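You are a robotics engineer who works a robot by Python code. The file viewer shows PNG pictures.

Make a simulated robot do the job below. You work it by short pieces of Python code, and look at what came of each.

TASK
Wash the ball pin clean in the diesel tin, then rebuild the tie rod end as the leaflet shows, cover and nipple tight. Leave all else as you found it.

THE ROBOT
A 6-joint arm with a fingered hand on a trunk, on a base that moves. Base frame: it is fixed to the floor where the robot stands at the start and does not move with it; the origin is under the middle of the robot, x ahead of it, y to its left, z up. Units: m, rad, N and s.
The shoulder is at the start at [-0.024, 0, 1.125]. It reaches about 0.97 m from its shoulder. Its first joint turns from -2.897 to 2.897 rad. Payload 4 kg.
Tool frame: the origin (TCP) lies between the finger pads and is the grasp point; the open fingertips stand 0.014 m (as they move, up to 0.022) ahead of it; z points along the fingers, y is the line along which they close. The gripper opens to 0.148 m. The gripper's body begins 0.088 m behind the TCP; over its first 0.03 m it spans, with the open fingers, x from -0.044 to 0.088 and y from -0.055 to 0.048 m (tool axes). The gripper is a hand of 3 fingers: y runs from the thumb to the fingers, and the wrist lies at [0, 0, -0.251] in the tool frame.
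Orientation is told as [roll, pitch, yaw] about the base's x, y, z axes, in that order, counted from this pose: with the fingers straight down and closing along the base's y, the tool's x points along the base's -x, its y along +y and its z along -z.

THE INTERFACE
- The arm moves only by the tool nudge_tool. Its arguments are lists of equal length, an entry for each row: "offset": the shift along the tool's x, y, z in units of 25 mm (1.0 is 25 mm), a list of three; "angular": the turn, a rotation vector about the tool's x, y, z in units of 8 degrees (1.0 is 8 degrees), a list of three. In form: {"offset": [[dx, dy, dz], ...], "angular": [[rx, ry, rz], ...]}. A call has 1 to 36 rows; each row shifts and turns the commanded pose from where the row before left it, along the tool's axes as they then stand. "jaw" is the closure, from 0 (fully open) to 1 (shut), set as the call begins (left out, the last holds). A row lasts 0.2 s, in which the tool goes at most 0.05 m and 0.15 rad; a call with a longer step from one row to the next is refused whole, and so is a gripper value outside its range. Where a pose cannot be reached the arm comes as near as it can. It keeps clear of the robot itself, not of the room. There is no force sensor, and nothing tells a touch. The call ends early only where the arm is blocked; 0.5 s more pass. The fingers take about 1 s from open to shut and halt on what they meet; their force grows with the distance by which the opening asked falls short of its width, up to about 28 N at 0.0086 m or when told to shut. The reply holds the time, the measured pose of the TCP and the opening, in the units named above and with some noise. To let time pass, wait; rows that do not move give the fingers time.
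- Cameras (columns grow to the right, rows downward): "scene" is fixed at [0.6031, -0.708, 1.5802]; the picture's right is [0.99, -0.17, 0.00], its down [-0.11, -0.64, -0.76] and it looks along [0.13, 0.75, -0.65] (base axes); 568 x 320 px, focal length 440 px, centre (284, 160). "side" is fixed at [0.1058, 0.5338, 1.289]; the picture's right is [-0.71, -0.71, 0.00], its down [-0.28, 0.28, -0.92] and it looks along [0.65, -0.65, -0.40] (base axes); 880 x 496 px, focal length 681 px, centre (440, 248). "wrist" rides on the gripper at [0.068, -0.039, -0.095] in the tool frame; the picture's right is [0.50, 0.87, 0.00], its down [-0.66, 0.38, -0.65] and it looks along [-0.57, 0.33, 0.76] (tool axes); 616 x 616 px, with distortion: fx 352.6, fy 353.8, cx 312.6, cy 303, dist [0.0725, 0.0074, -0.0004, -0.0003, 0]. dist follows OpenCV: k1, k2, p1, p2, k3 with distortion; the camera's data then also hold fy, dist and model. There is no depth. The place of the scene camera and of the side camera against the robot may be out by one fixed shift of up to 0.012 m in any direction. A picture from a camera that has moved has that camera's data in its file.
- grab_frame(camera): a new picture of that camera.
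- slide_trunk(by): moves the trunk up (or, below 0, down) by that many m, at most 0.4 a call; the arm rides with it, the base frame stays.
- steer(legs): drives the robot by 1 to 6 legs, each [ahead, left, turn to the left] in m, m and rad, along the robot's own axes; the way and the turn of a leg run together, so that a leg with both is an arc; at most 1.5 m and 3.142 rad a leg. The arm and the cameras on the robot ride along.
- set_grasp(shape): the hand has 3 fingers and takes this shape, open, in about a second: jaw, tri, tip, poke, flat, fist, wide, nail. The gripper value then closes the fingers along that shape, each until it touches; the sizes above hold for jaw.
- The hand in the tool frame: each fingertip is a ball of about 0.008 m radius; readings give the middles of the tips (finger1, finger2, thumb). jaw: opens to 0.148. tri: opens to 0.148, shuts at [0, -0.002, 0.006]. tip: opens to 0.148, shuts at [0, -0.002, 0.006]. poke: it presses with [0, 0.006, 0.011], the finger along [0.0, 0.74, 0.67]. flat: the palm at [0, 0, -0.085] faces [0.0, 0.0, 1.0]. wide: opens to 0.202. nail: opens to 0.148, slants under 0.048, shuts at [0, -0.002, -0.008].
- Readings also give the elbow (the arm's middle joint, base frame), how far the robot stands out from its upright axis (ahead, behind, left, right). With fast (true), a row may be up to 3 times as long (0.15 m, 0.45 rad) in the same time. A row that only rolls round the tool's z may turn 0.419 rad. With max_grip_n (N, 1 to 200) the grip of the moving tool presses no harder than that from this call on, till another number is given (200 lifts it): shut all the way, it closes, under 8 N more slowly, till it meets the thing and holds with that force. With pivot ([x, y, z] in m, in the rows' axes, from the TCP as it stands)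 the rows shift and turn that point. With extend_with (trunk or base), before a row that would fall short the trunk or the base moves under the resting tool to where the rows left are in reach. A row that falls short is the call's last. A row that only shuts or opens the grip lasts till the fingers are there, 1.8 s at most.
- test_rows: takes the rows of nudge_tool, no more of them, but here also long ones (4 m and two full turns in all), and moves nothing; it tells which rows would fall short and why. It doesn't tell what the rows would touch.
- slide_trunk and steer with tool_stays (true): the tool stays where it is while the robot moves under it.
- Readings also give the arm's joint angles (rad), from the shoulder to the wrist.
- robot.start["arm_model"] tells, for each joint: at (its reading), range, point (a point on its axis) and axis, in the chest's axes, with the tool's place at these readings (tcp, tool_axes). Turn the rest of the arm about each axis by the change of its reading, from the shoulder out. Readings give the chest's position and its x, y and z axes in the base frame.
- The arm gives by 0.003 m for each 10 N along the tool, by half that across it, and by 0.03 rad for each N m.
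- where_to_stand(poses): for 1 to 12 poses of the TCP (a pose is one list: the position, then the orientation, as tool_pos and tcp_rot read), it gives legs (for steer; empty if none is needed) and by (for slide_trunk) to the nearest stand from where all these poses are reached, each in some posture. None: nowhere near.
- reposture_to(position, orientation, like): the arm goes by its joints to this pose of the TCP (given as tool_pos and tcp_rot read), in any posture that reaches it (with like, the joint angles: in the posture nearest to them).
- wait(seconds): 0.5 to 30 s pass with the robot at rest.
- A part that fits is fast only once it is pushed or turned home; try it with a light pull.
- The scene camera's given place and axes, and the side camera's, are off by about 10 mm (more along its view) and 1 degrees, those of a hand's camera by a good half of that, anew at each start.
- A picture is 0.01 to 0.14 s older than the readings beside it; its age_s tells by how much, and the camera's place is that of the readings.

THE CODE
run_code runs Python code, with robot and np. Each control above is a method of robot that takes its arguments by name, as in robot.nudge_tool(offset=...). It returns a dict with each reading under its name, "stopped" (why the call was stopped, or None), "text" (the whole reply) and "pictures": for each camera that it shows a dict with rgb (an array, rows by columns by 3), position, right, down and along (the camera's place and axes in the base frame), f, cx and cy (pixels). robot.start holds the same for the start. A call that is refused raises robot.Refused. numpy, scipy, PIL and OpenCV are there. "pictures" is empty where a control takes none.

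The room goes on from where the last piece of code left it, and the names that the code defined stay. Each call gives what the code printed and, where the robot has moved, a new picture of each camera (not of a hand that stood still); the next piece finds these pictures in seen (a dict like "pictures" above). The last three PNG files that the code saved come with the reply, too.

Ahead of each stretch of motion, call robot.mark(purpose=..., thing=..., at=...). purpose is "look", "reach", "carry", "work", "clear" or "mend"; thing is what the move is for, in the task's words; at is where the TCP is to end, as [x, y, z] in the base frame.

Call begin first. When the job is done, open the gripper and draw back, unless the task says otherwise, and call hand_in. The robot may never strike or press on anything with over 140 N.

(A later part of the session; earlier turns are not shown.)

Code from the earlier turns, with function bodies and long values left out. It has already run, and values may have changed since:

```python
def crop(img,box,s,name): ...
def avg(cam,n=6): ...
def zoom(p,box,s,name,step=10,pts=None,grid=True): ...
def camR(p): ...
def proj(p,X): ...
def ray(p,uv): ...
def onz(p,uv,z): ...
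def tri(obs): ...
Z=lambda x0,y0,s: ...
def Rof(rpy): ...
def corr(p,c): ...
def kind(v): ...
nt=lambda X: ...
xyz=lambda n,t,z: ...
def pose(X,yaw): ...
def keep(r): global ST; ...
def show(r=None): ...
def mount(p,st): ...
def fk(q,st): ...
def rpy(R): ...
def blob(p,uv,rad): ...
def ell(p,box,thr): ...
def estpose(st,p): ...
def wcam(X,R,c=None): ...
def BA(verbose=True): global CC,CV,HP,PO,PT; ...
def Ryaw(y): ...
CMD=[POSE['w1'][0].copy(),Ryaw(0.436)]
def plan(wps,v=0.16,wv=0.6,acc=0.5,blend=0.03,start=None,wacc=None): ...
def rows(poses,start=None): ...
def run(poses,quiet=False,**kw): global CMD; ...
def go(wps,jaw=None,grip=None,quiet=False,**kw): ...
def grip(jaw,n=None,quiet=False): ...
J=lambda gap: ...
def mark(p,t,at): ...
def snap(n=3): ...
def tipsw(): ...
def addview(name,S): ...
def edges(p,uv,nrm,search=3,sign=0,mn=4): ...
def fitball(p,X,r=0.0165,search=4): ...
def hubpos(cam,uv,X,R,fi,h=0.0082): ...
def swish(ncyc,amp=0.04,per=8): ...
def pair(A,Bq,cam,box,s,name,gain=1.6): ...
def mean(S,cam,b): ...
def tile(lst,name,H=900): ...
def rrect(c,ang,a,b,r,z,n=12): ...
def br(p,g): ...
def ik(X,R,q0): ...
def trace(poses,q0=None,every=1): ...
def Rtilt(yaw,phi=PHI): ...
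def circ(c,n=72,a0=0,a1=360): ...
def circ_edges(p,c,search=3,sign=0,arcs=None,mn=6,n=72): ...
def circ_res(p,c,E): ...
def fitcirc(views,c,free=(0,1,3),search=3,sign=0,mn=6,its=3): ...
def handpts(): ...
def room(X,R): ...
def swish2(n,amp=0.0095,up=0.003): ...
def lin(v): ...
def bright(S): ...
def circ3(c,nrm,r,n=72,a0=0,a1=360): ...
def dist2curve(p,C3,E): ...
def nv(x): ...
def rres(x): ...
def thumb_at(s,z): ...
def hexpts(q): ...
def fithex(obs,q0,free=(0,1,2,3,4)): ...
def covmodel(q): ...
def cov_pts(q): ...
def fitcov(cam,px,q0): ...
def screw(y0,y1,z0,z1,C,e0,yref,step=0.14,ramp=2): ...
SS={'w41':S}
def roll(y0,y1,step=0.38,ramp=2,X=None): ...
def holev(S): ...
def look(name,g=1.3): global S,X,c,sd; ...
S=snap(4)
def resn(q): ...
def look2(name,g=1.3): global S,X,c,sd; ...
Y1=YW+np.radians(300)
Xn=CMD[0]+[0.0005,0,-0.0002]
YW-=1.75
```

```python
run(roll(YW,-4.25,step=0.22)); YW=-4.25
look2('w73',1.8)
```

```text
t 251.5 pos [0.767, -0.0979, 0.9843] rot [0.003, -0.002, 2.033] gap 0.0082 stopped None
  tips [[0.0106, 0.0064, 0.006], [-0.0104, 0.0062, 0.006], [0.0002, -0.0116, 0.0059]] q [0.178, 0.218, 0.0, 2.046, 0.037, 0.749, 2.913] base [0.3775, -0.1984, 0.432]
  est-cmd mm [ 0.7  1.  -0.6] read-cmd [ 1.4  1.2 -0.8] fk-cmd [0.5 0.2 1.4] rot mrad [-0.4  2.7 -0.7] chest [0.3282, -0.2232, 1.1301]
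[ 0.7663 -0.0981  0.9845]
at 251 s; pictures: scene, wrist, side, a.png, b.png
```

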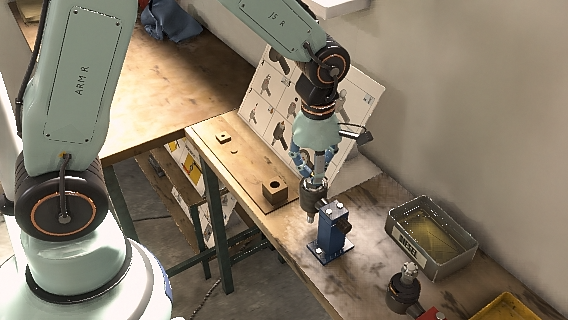

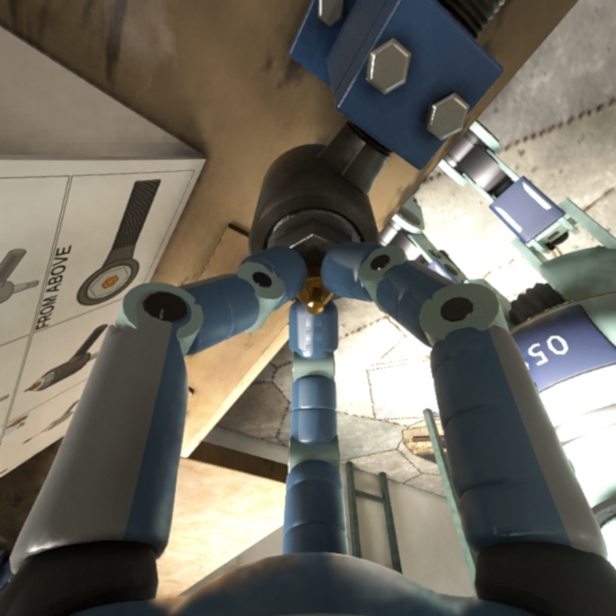

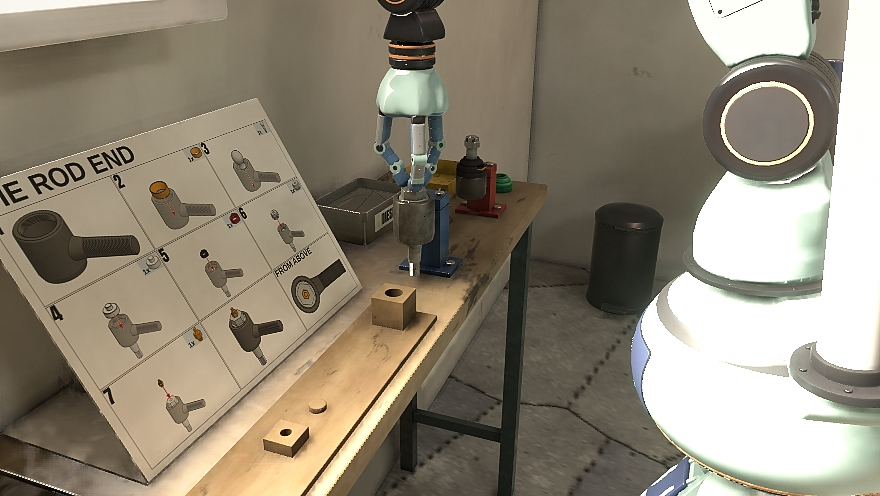

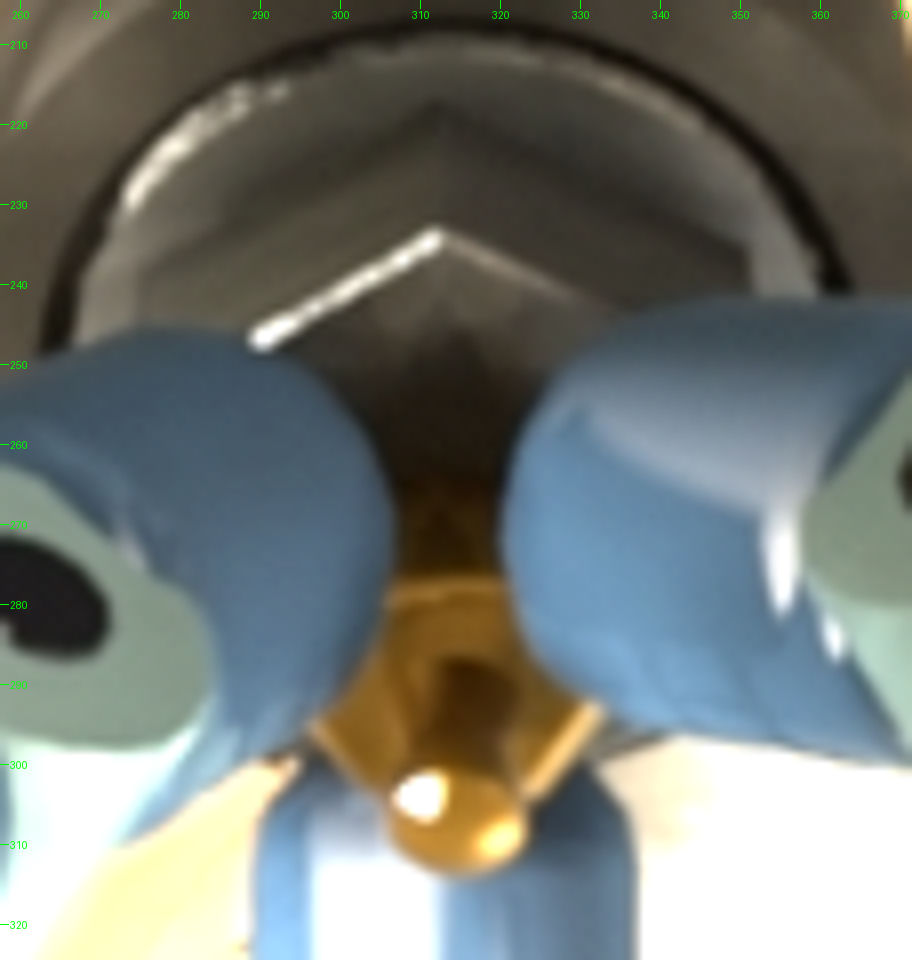

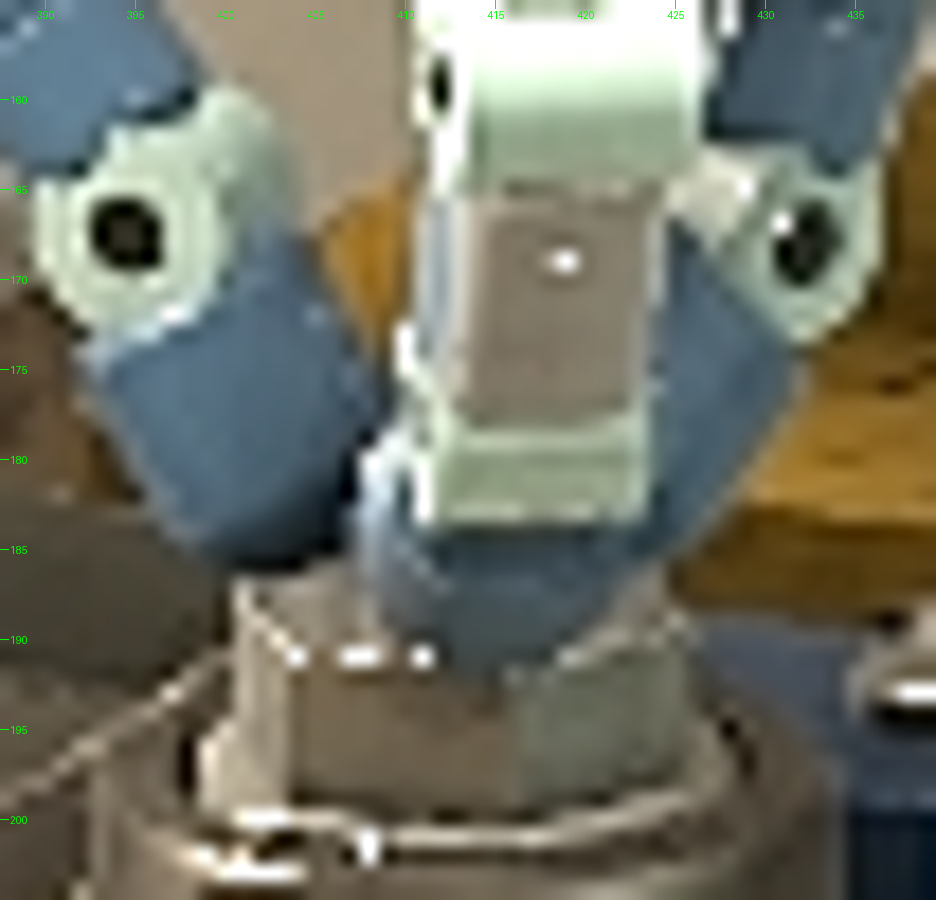

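```python
Xn=np.array([0.7654,-0.0991,0.9855]); Y1=YW+np.radians(304)
run([(Xn,CMD[1])]*3+roll(YW,Y1,X=Xn),jaw=J(0.026)); YW=Y1
look2('w74')
```

```text
t 256.3 pos [0.7663, -0.0981, 0.9867] rot [-0.002, 0.001, 1.053] gap 0.0264 stopped None
  tips [[0.0197, 0.0111, 0.0057], [-0.0184, 0.0114, 0.0061], [0.0, -0.0205, 0.0064]] q [0.176, 0.216, 0.0, 2.047, 0.033, 0.747, -2.388] base [0.3775, -0.1984, 0.432]
  est-cmd mm [0.9 1.7 1.2] read-cmd [0.9 1.  1.2] fk-cmd [0.8 0.4 1.6] rot mrad [-1.3 -1.  -2.9] chest [0.328, -0.2233, 1.1301]
[ 0.7663 -0.0974  0.9867]
at 256 s; pictures: scene, wrist, side, a.png, b.png
```

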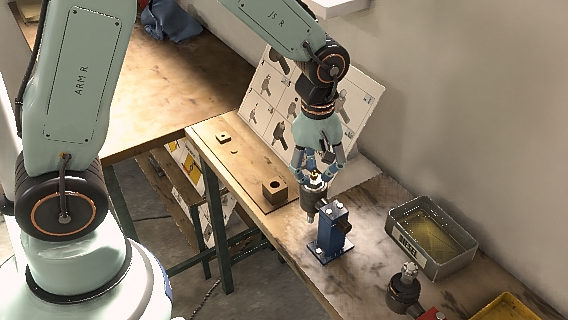

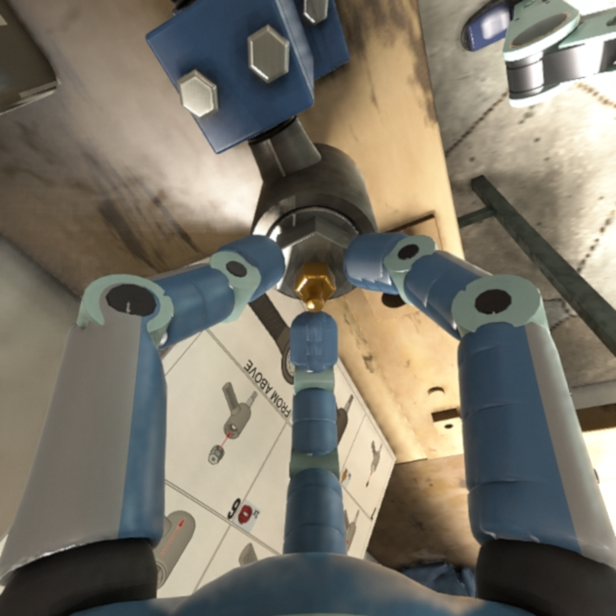

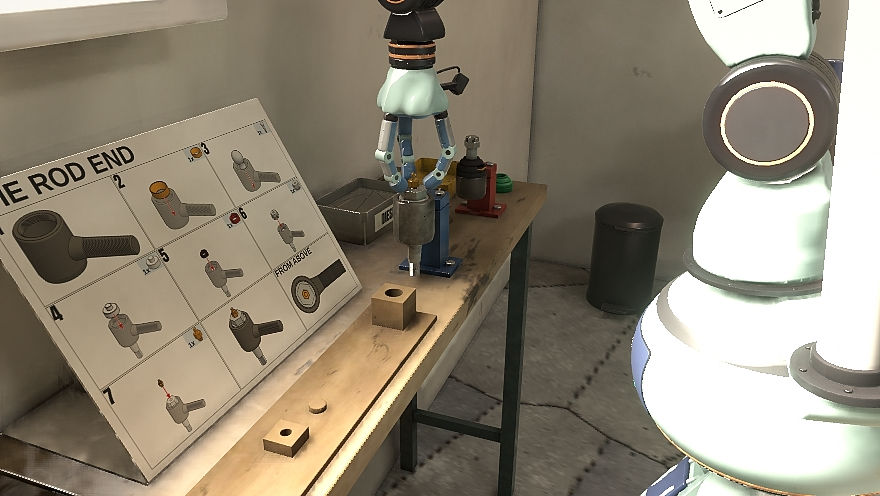

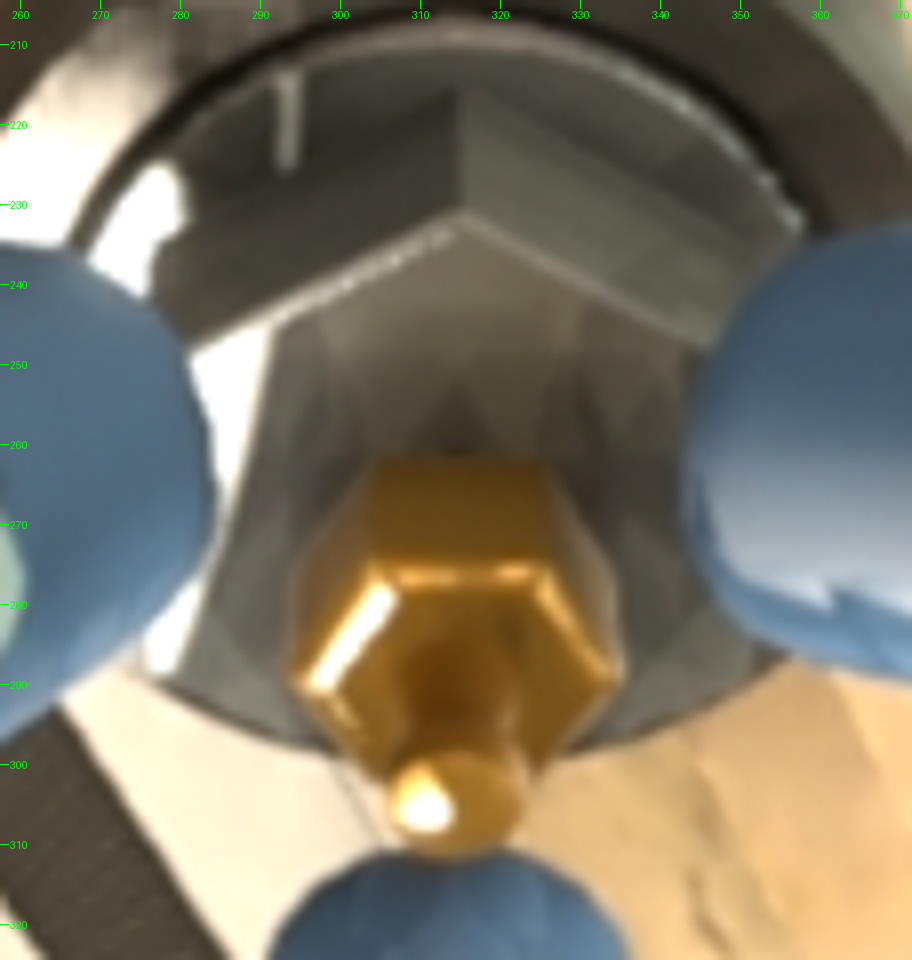

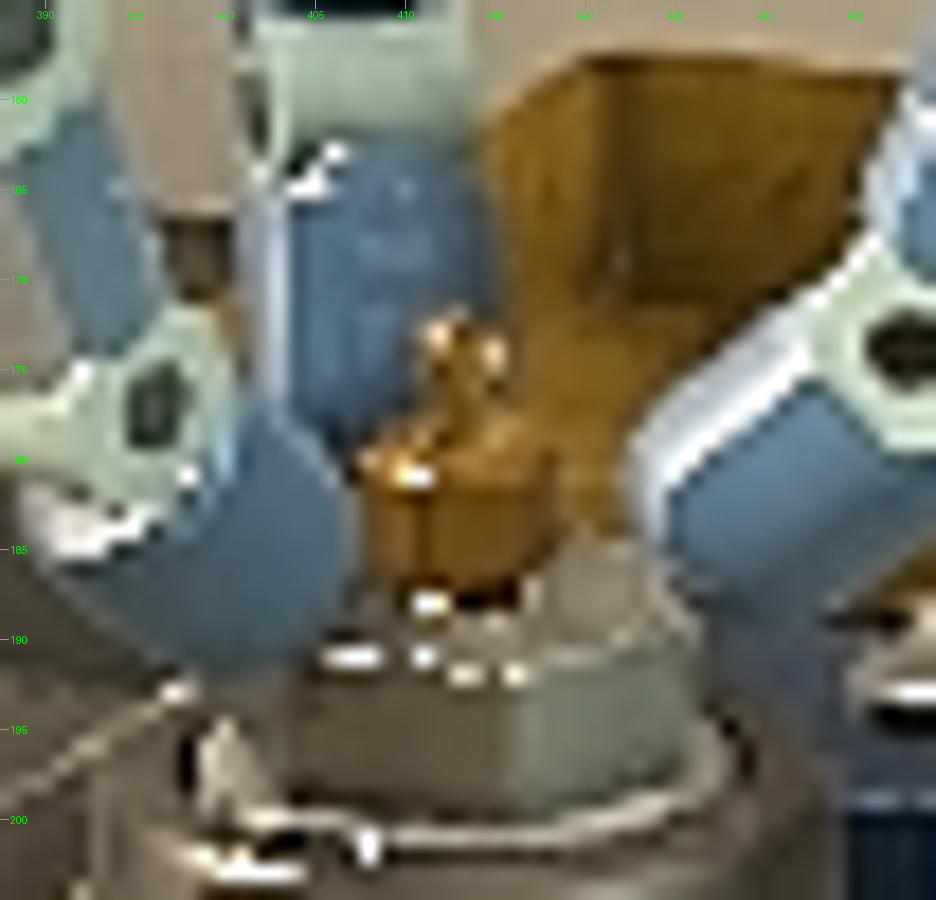

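```python
Xn=CMD[0]+[0,-0.0002,-0.0008]
run([(Xn,CMD[1])]*5+roll(YW,YW-1.6,step=0.2,X=Xn),jaw=1,max_grip_n=15); YW-=1.6
look2('w75')
```

```text
t 260.6 pos [0.7655, -0.0996, 0.985] rot [0.0, 0.001, -0.549] gap 0.0102 stopped None
  tips [[0.0113, 0.0064, 0.0052], [-0.0101, 0.0054, 0.005], [0.0009, -0.0118, 0.0053]] q [0.178, 0.22, 0.0, 2.049, 0.035, 0.744, -0.791] base [0.3774, -0.1984, 0.432]
  est-cmd mm [ 1.   0.3 -0.2] read-cmd [ 0.1 -0.3  0.3] fk-cmd [ 0.1 -0.5  0.3] rot mrad [ 0.9  0.2 -4.2] chest [0.3279, -0.2237, 1.1301]
[ 0.7664 -0.099   0.9845]
at 261 s; pictures: scene, wrist, side, a.png, b.png
```

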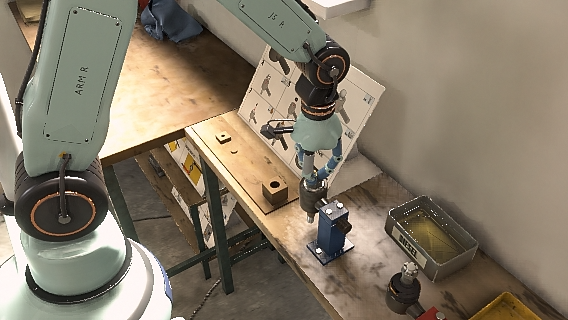

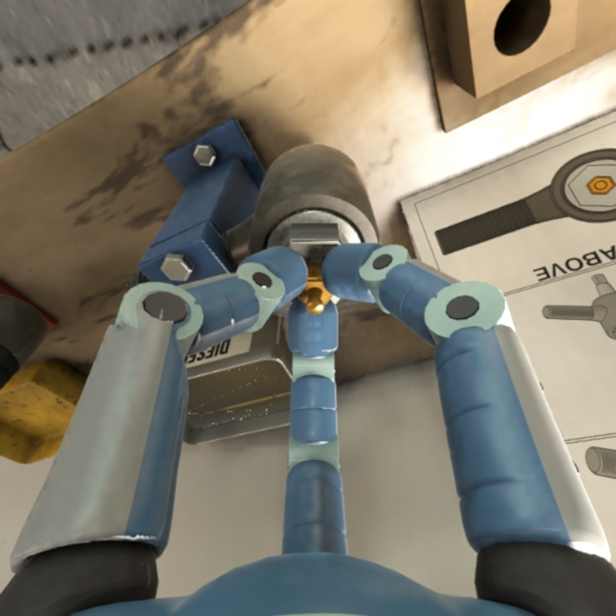

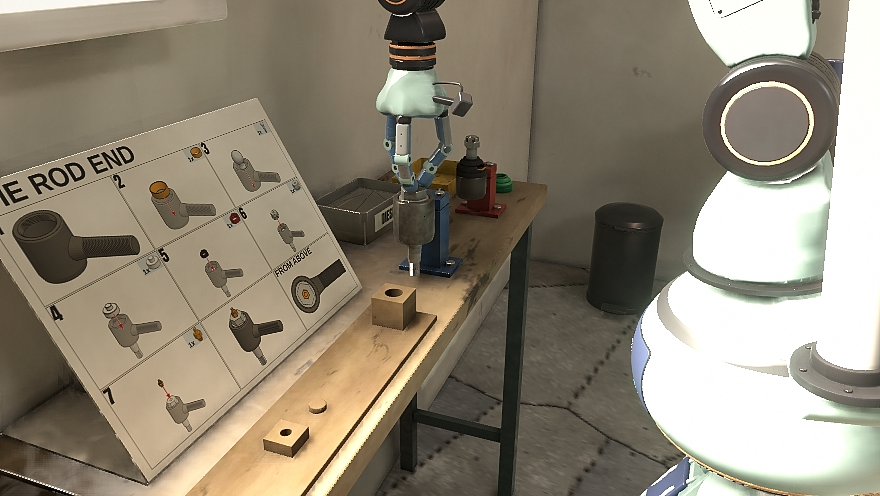

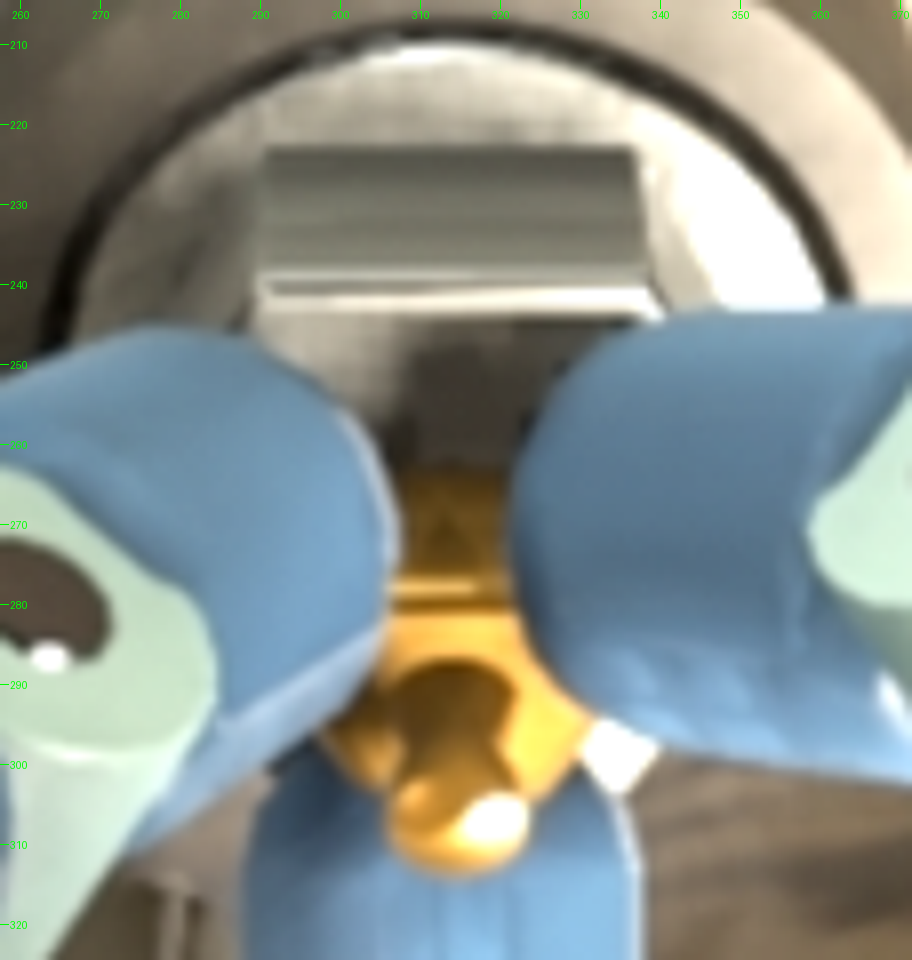

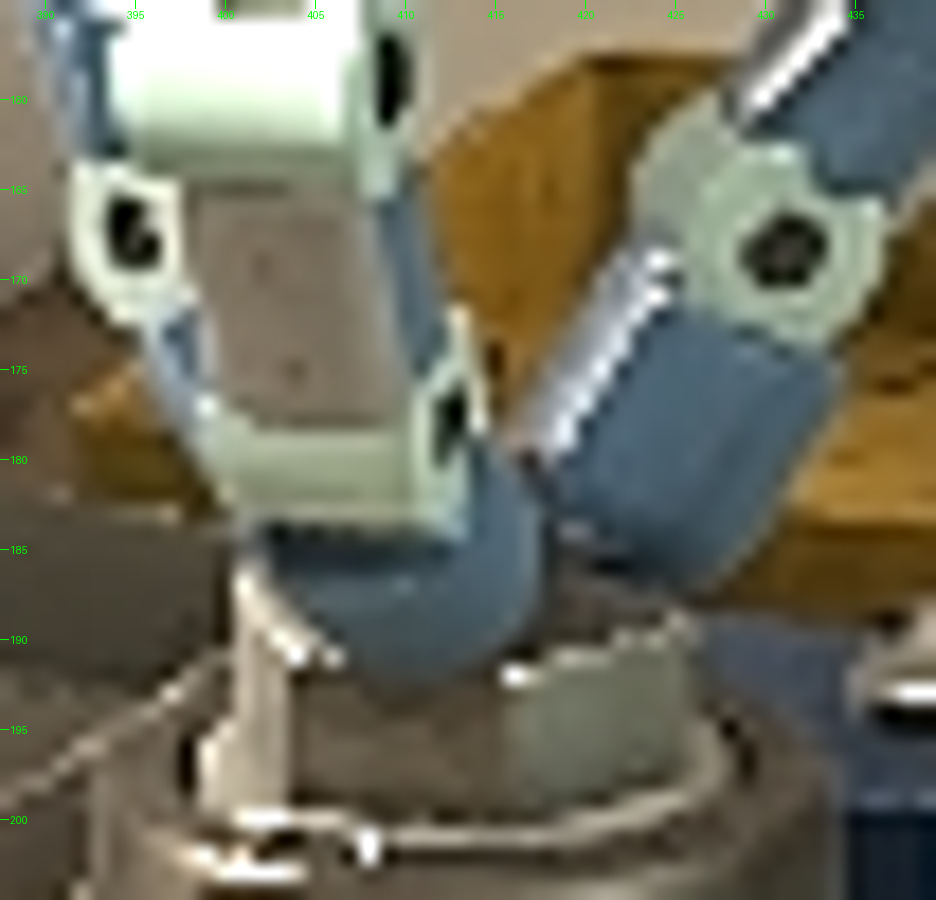

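```python
run(roll(YW,YW-1.2,step=0.2)); YW-=1.2
look2('w76')
```

```text
t 262.7 pos [0.7652, -0.0993, 0.9852] rot [0.0, -0.002, -1.749] gap 0.0089 stopped None
  tips [[0.0113, 0.0064, 0.0052], [-0.0109, 0.0048, 0.0053], [0.0009, -0.0118, 0.0053]] q [0.176, 0.218, 0.0, 2.047, 0.028, 0.747, 0.417] base [0.3775, -0.1984, 0.432]
  est-cmd mm [-0.3 -0.6  0.5] read-cmd [-0.2  0.   0.5] fk-cmd [ 0.8 -0.3  1.6] rot mrad [-2.   0.3 -4.7] chest [0.3281, -0.2233, 1.1301]
[ 0.7651 -0.0999  0.9852]
at 263 s; pictures: scene, wrist, side, a.png, b.png
```

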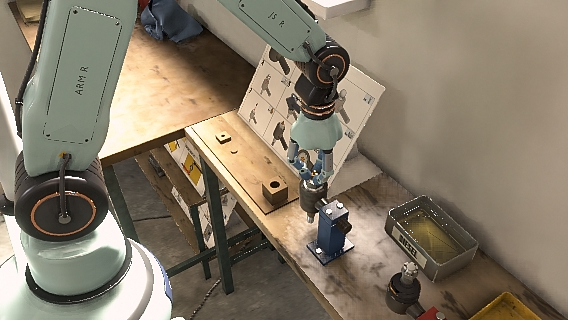

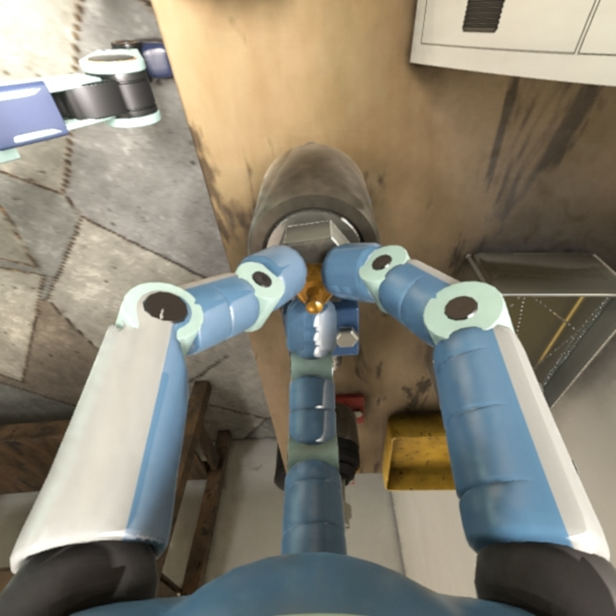

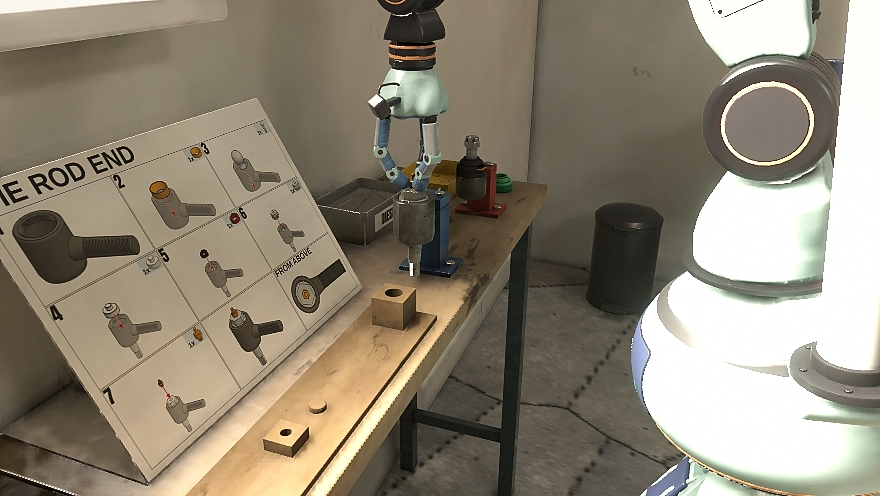

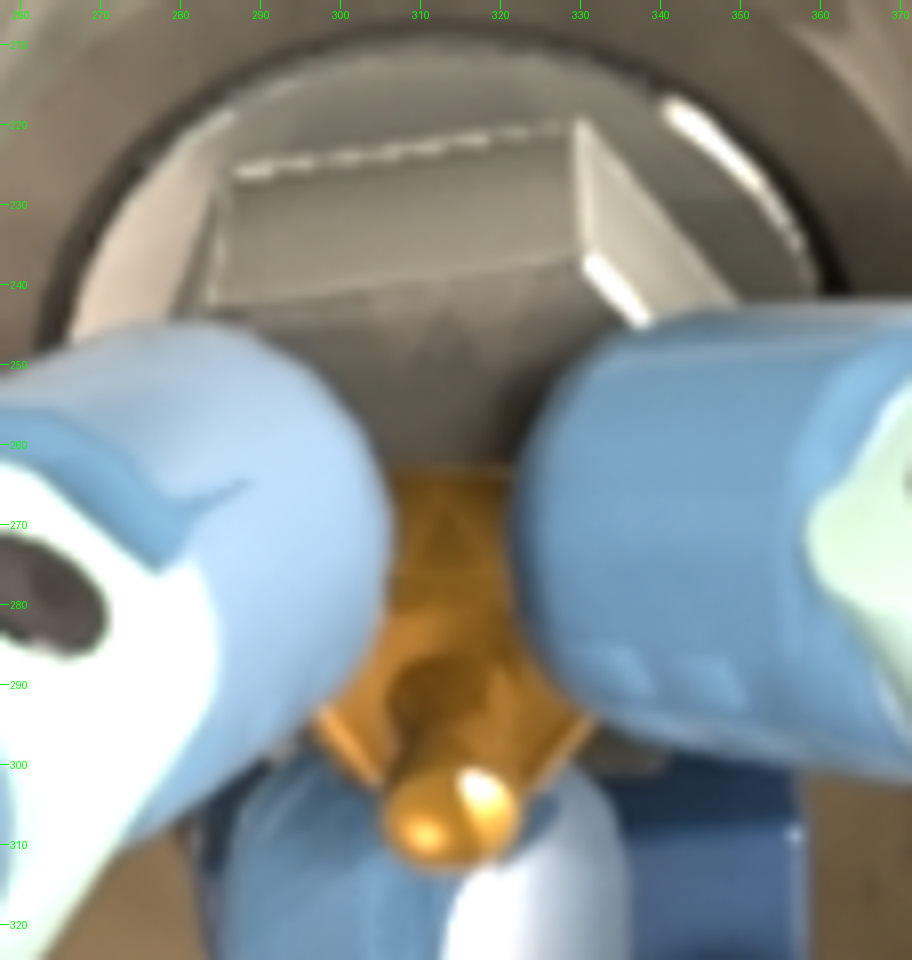

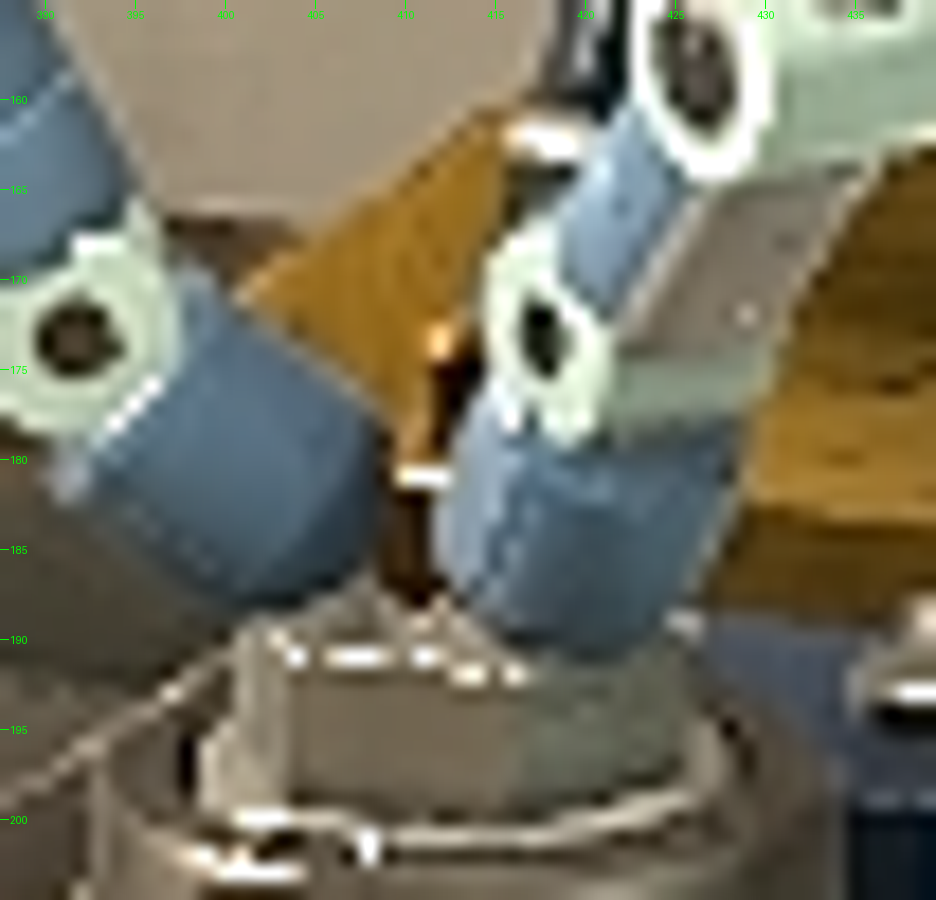

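```python
Xn=CMD[0]+[0,0,-0.0002]
run([(Xn,CMD[1])]+roll(YW,-4.25,step=0.22,X=Xn)); YW=-4.25
look2('w77',1.8)
```

```text
t 266.4 pos [0.7654, -0.0975, 0.9851] rot [0.0, -0.002, 2.032] gap 0.0093 stopped None
  tips [[0.0113, 0.0064, 0.0052], [-0.0108, 0.0064, 0.0057], [0.0009, -0.0118, 0.0053]] q [0.178, 0.216, 0.0, 2.051, 0.038, 0.742, 2.909] base [0.3775, -0.1984, 0.432]
  est-cmd mm [-0.3  1.   0.4] read-cmd [0.  1.8 0.6] fk-cmd [0.3 0.3 1.6] rot mrad [ 1.5 -0.7 -0.6] chest [0.3282, -0.2233, 1.1301]
[ 0.7651 -0.0983  0.9849]
at 266 s; pictures: scene, wrist, side, a.png, b.png
```

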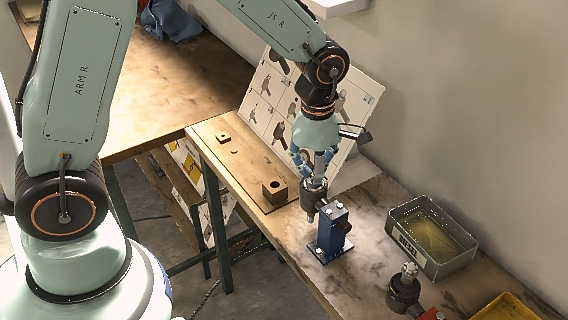

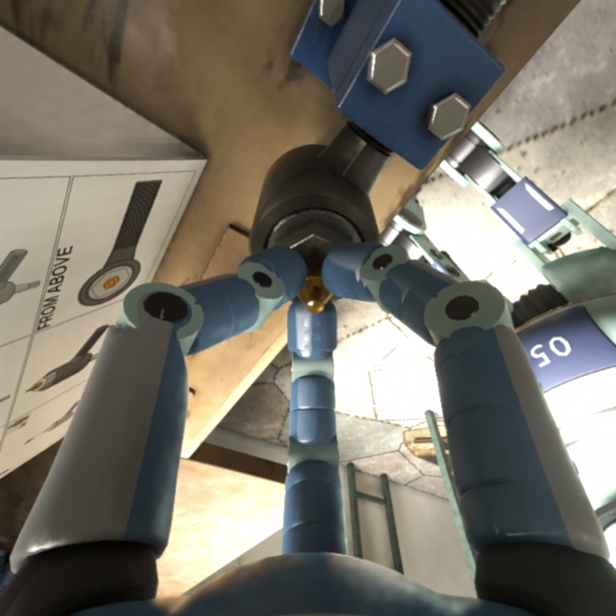

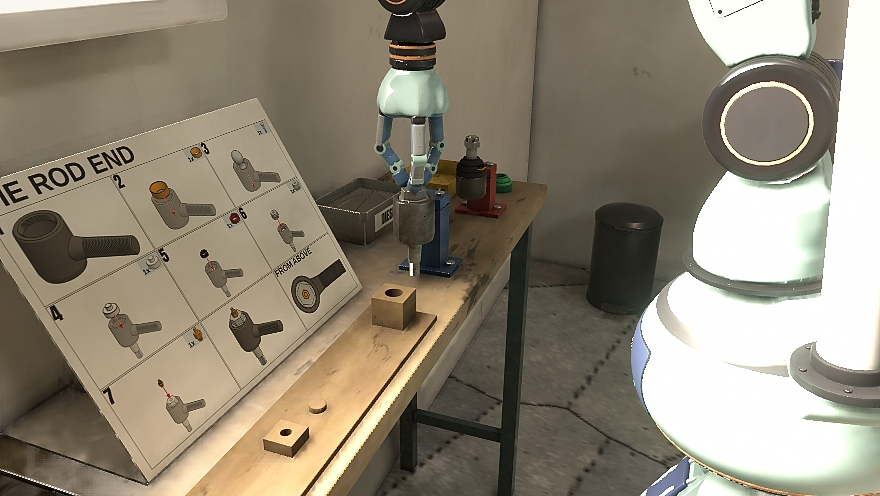

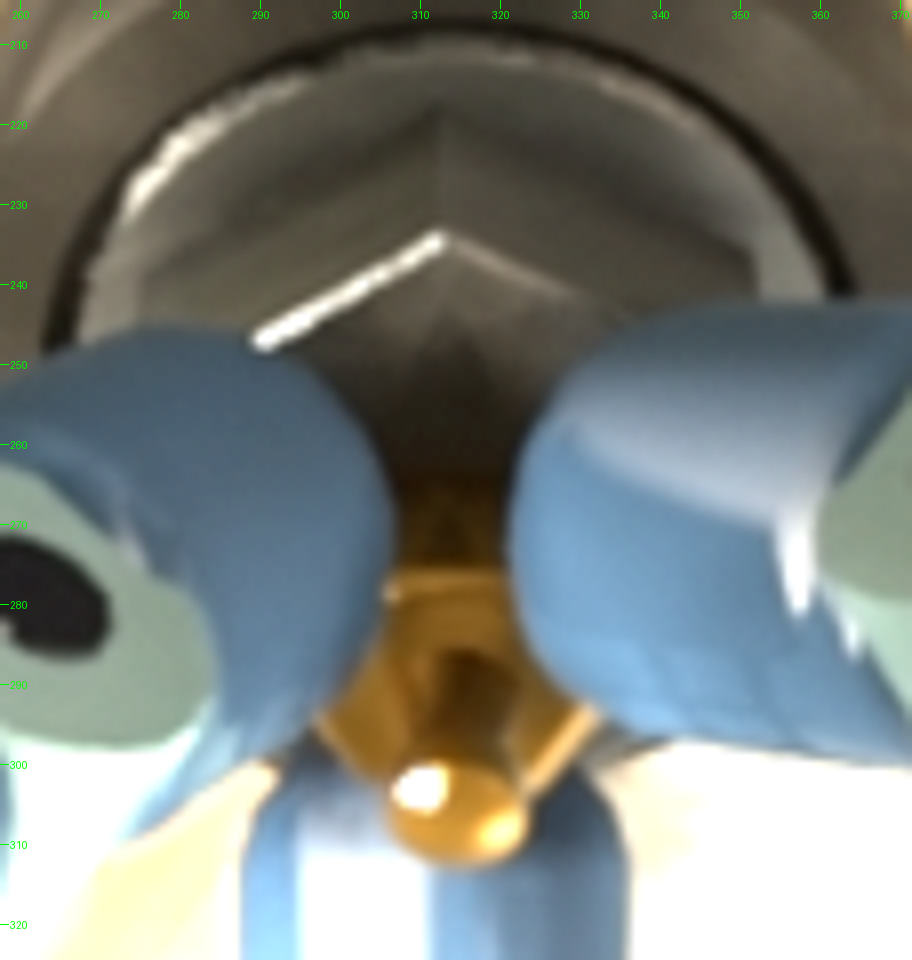

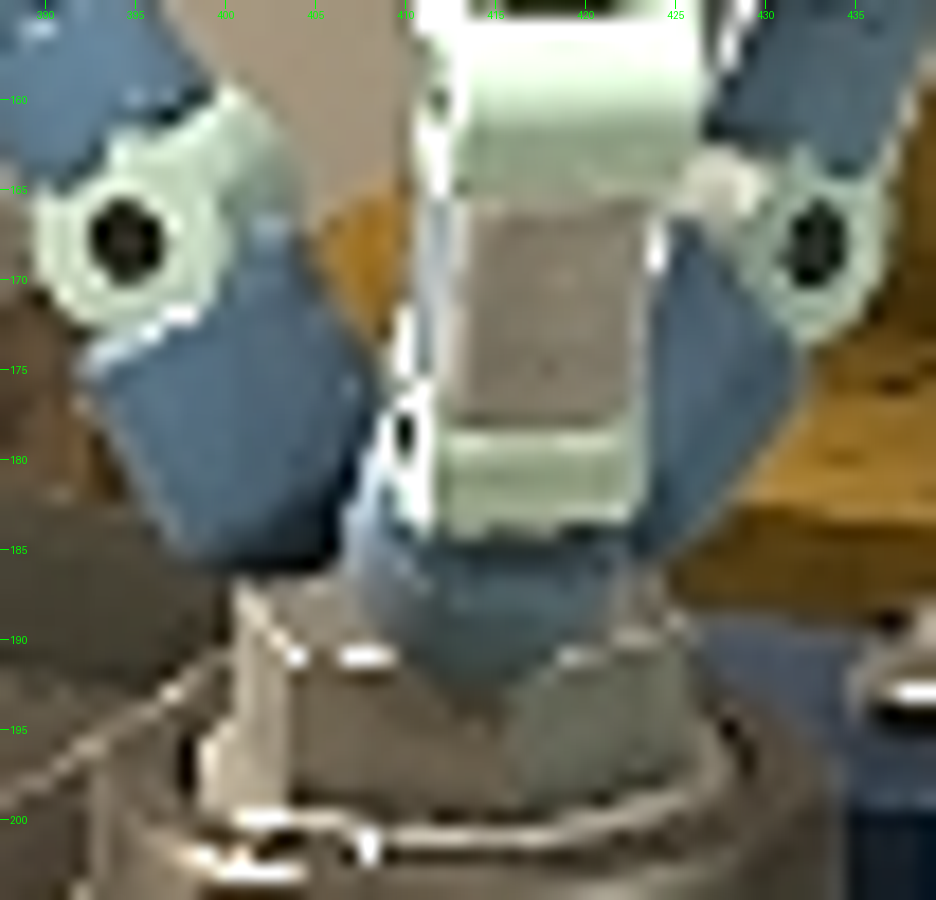

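```python
Xn=np.array([0.7654,-0.0992,0.9850]); Y1=YW+np.radians(302)
run([(Xn,CMD[1])]*3+roll(YW,Y1,X=Xn),jaw=J(0.026)); YW=Y1
look2('w78')
pair(SS['w70'],[SS['w74'],S],'side',(398,165,430,197),14,'c.png',1.4)
```

```text
t 271.9 pos [0.7656, -0.0996, 0.9858] rot [-0.002, 0.004, 1.016] gap 0.0263 stopped None
  tips [[0.0181, 0.0106, 0.0063], [-0.0192, 0.0106, 0.0066], [-0.0003, -0.0213, 0.0058]] q [0.176, 0.218, 0.0, 2.047, 0.028, 0.749, -2.347] base [0.3774, -0.1984, 0.432]
  est-cmd mm [0.2 0.4 0.9] read-cmd [ 0.2 -0.4  0.8] fk-cmd [ 0.3 -0.5  1.2] rot mrad [-3.9  0.7 -5.7] chest [0.3281, -0.2233, 1.1301]
[ 0.7656 -0.0988  0.9859]
at 272 s; pictures: scene, wrist, side, a.png, b.png, c.png
```

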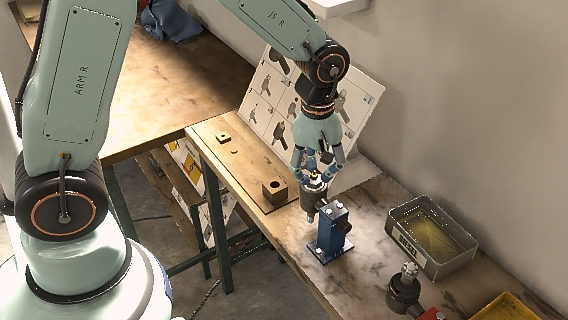

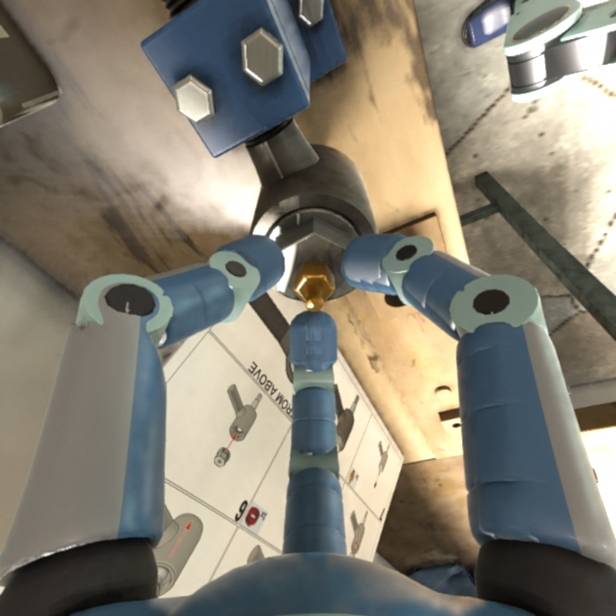

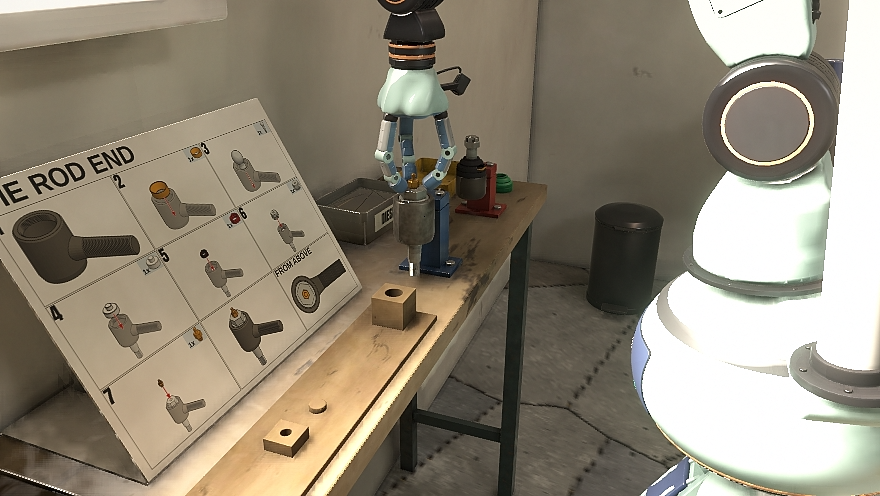

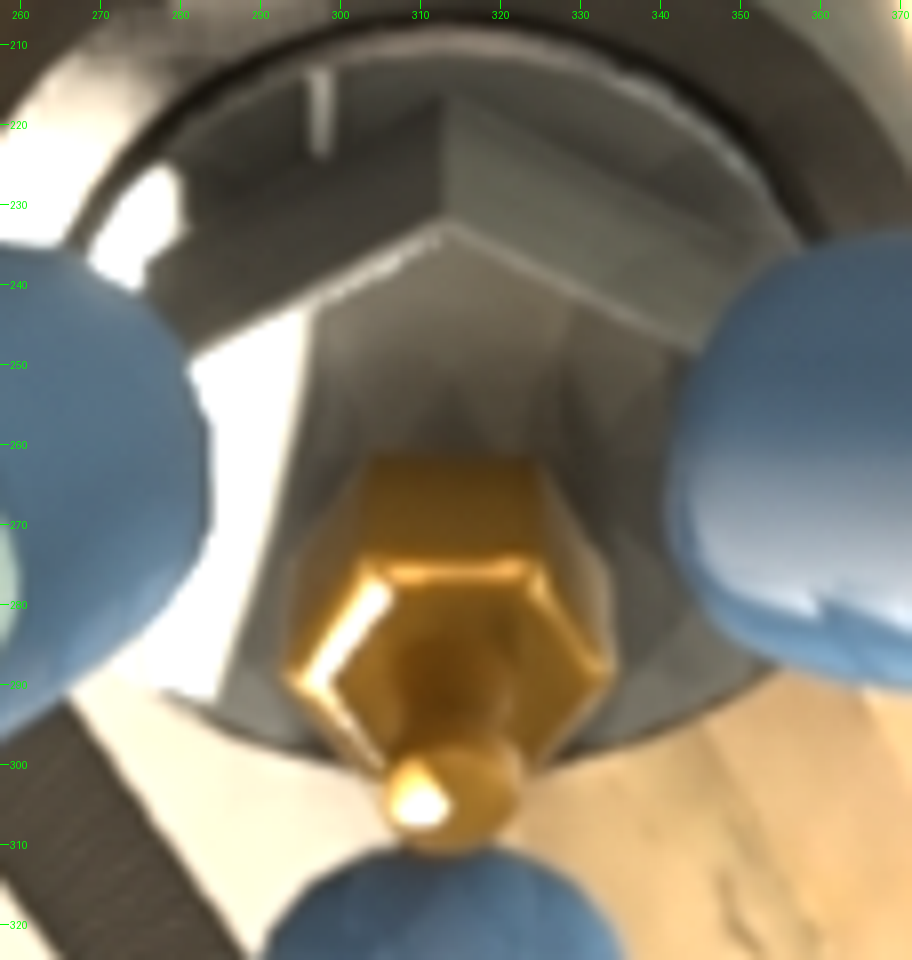

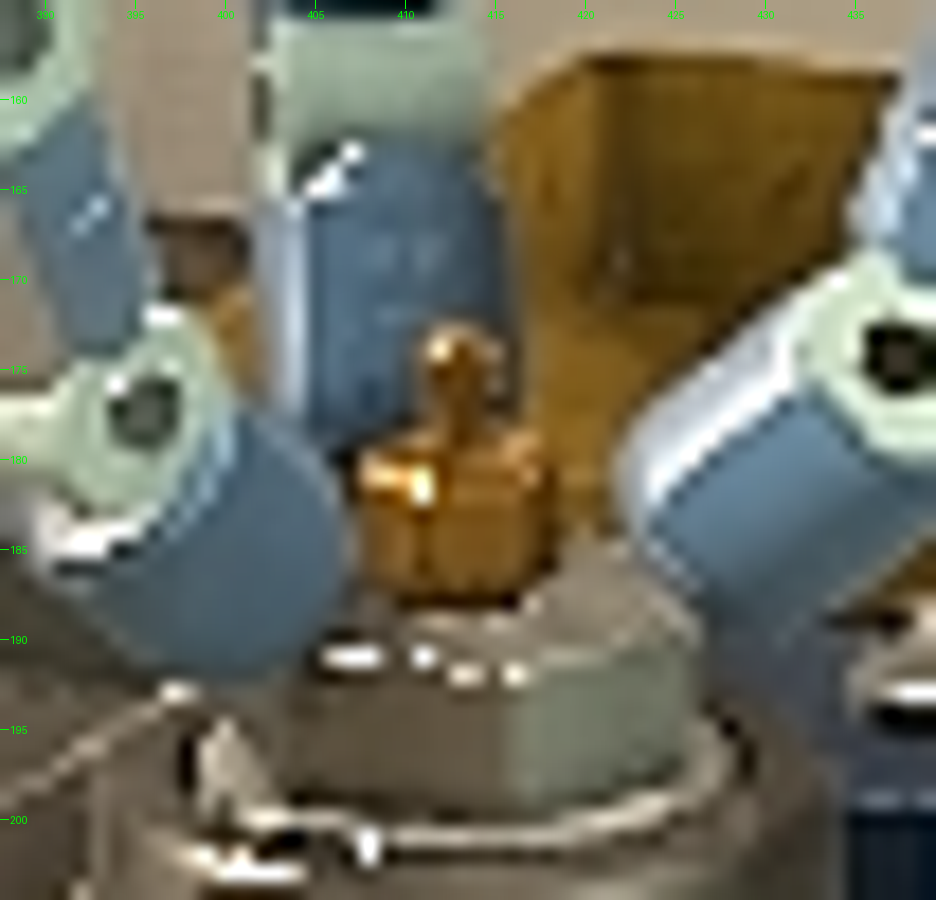

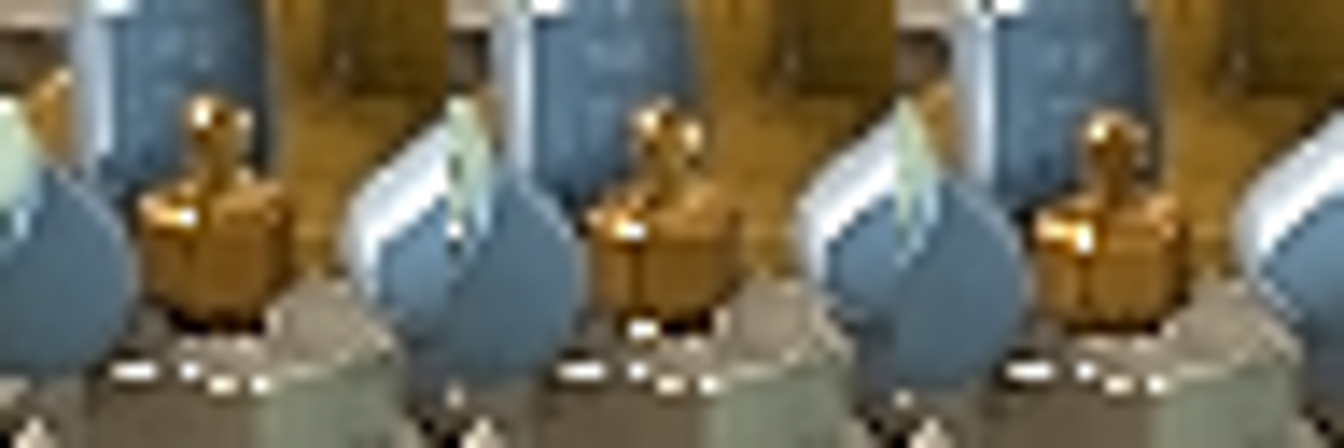

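```python
Xn=CMD[0]+[0,0.0002,-0.0005]
run([(Xn,CMD[1])]*5+roll(YW,YW-1.25,step=0.2,X=Xn),jaw=1,max_grip_n=20); YW-=1.25
look2('w79')
```

```text
t 276.4 pos [0.7665, -0.0995, 0.9854] rot [-0.001, 0.004, -0.231] gap 0.0095 stopped None
  tips [[0.011, 0.0065, 0.0054], [-0.0105, 0.0063, 0.0068], [-0.0005, -0.0117, 0.0049]] q [0.178, 0.22, 0.0, 2.046, 0.035, 0.747, -1.108] base [0.3774, -0.1984, 0.432]
  est-cmd mm [0.6 0.1 0.9] read-cmd [ 1.1 -0.5  0.9] fk-cmd [ 1.  -0.3  1.1] rot mrad [-0.8  4.5 -1.3] chest [0.3282, -0.2233, 1.1301]
[ 0.766  -0.0989  0.9854]
at 276 s; pictures: scene, wrist, side, a.png, b.png
```

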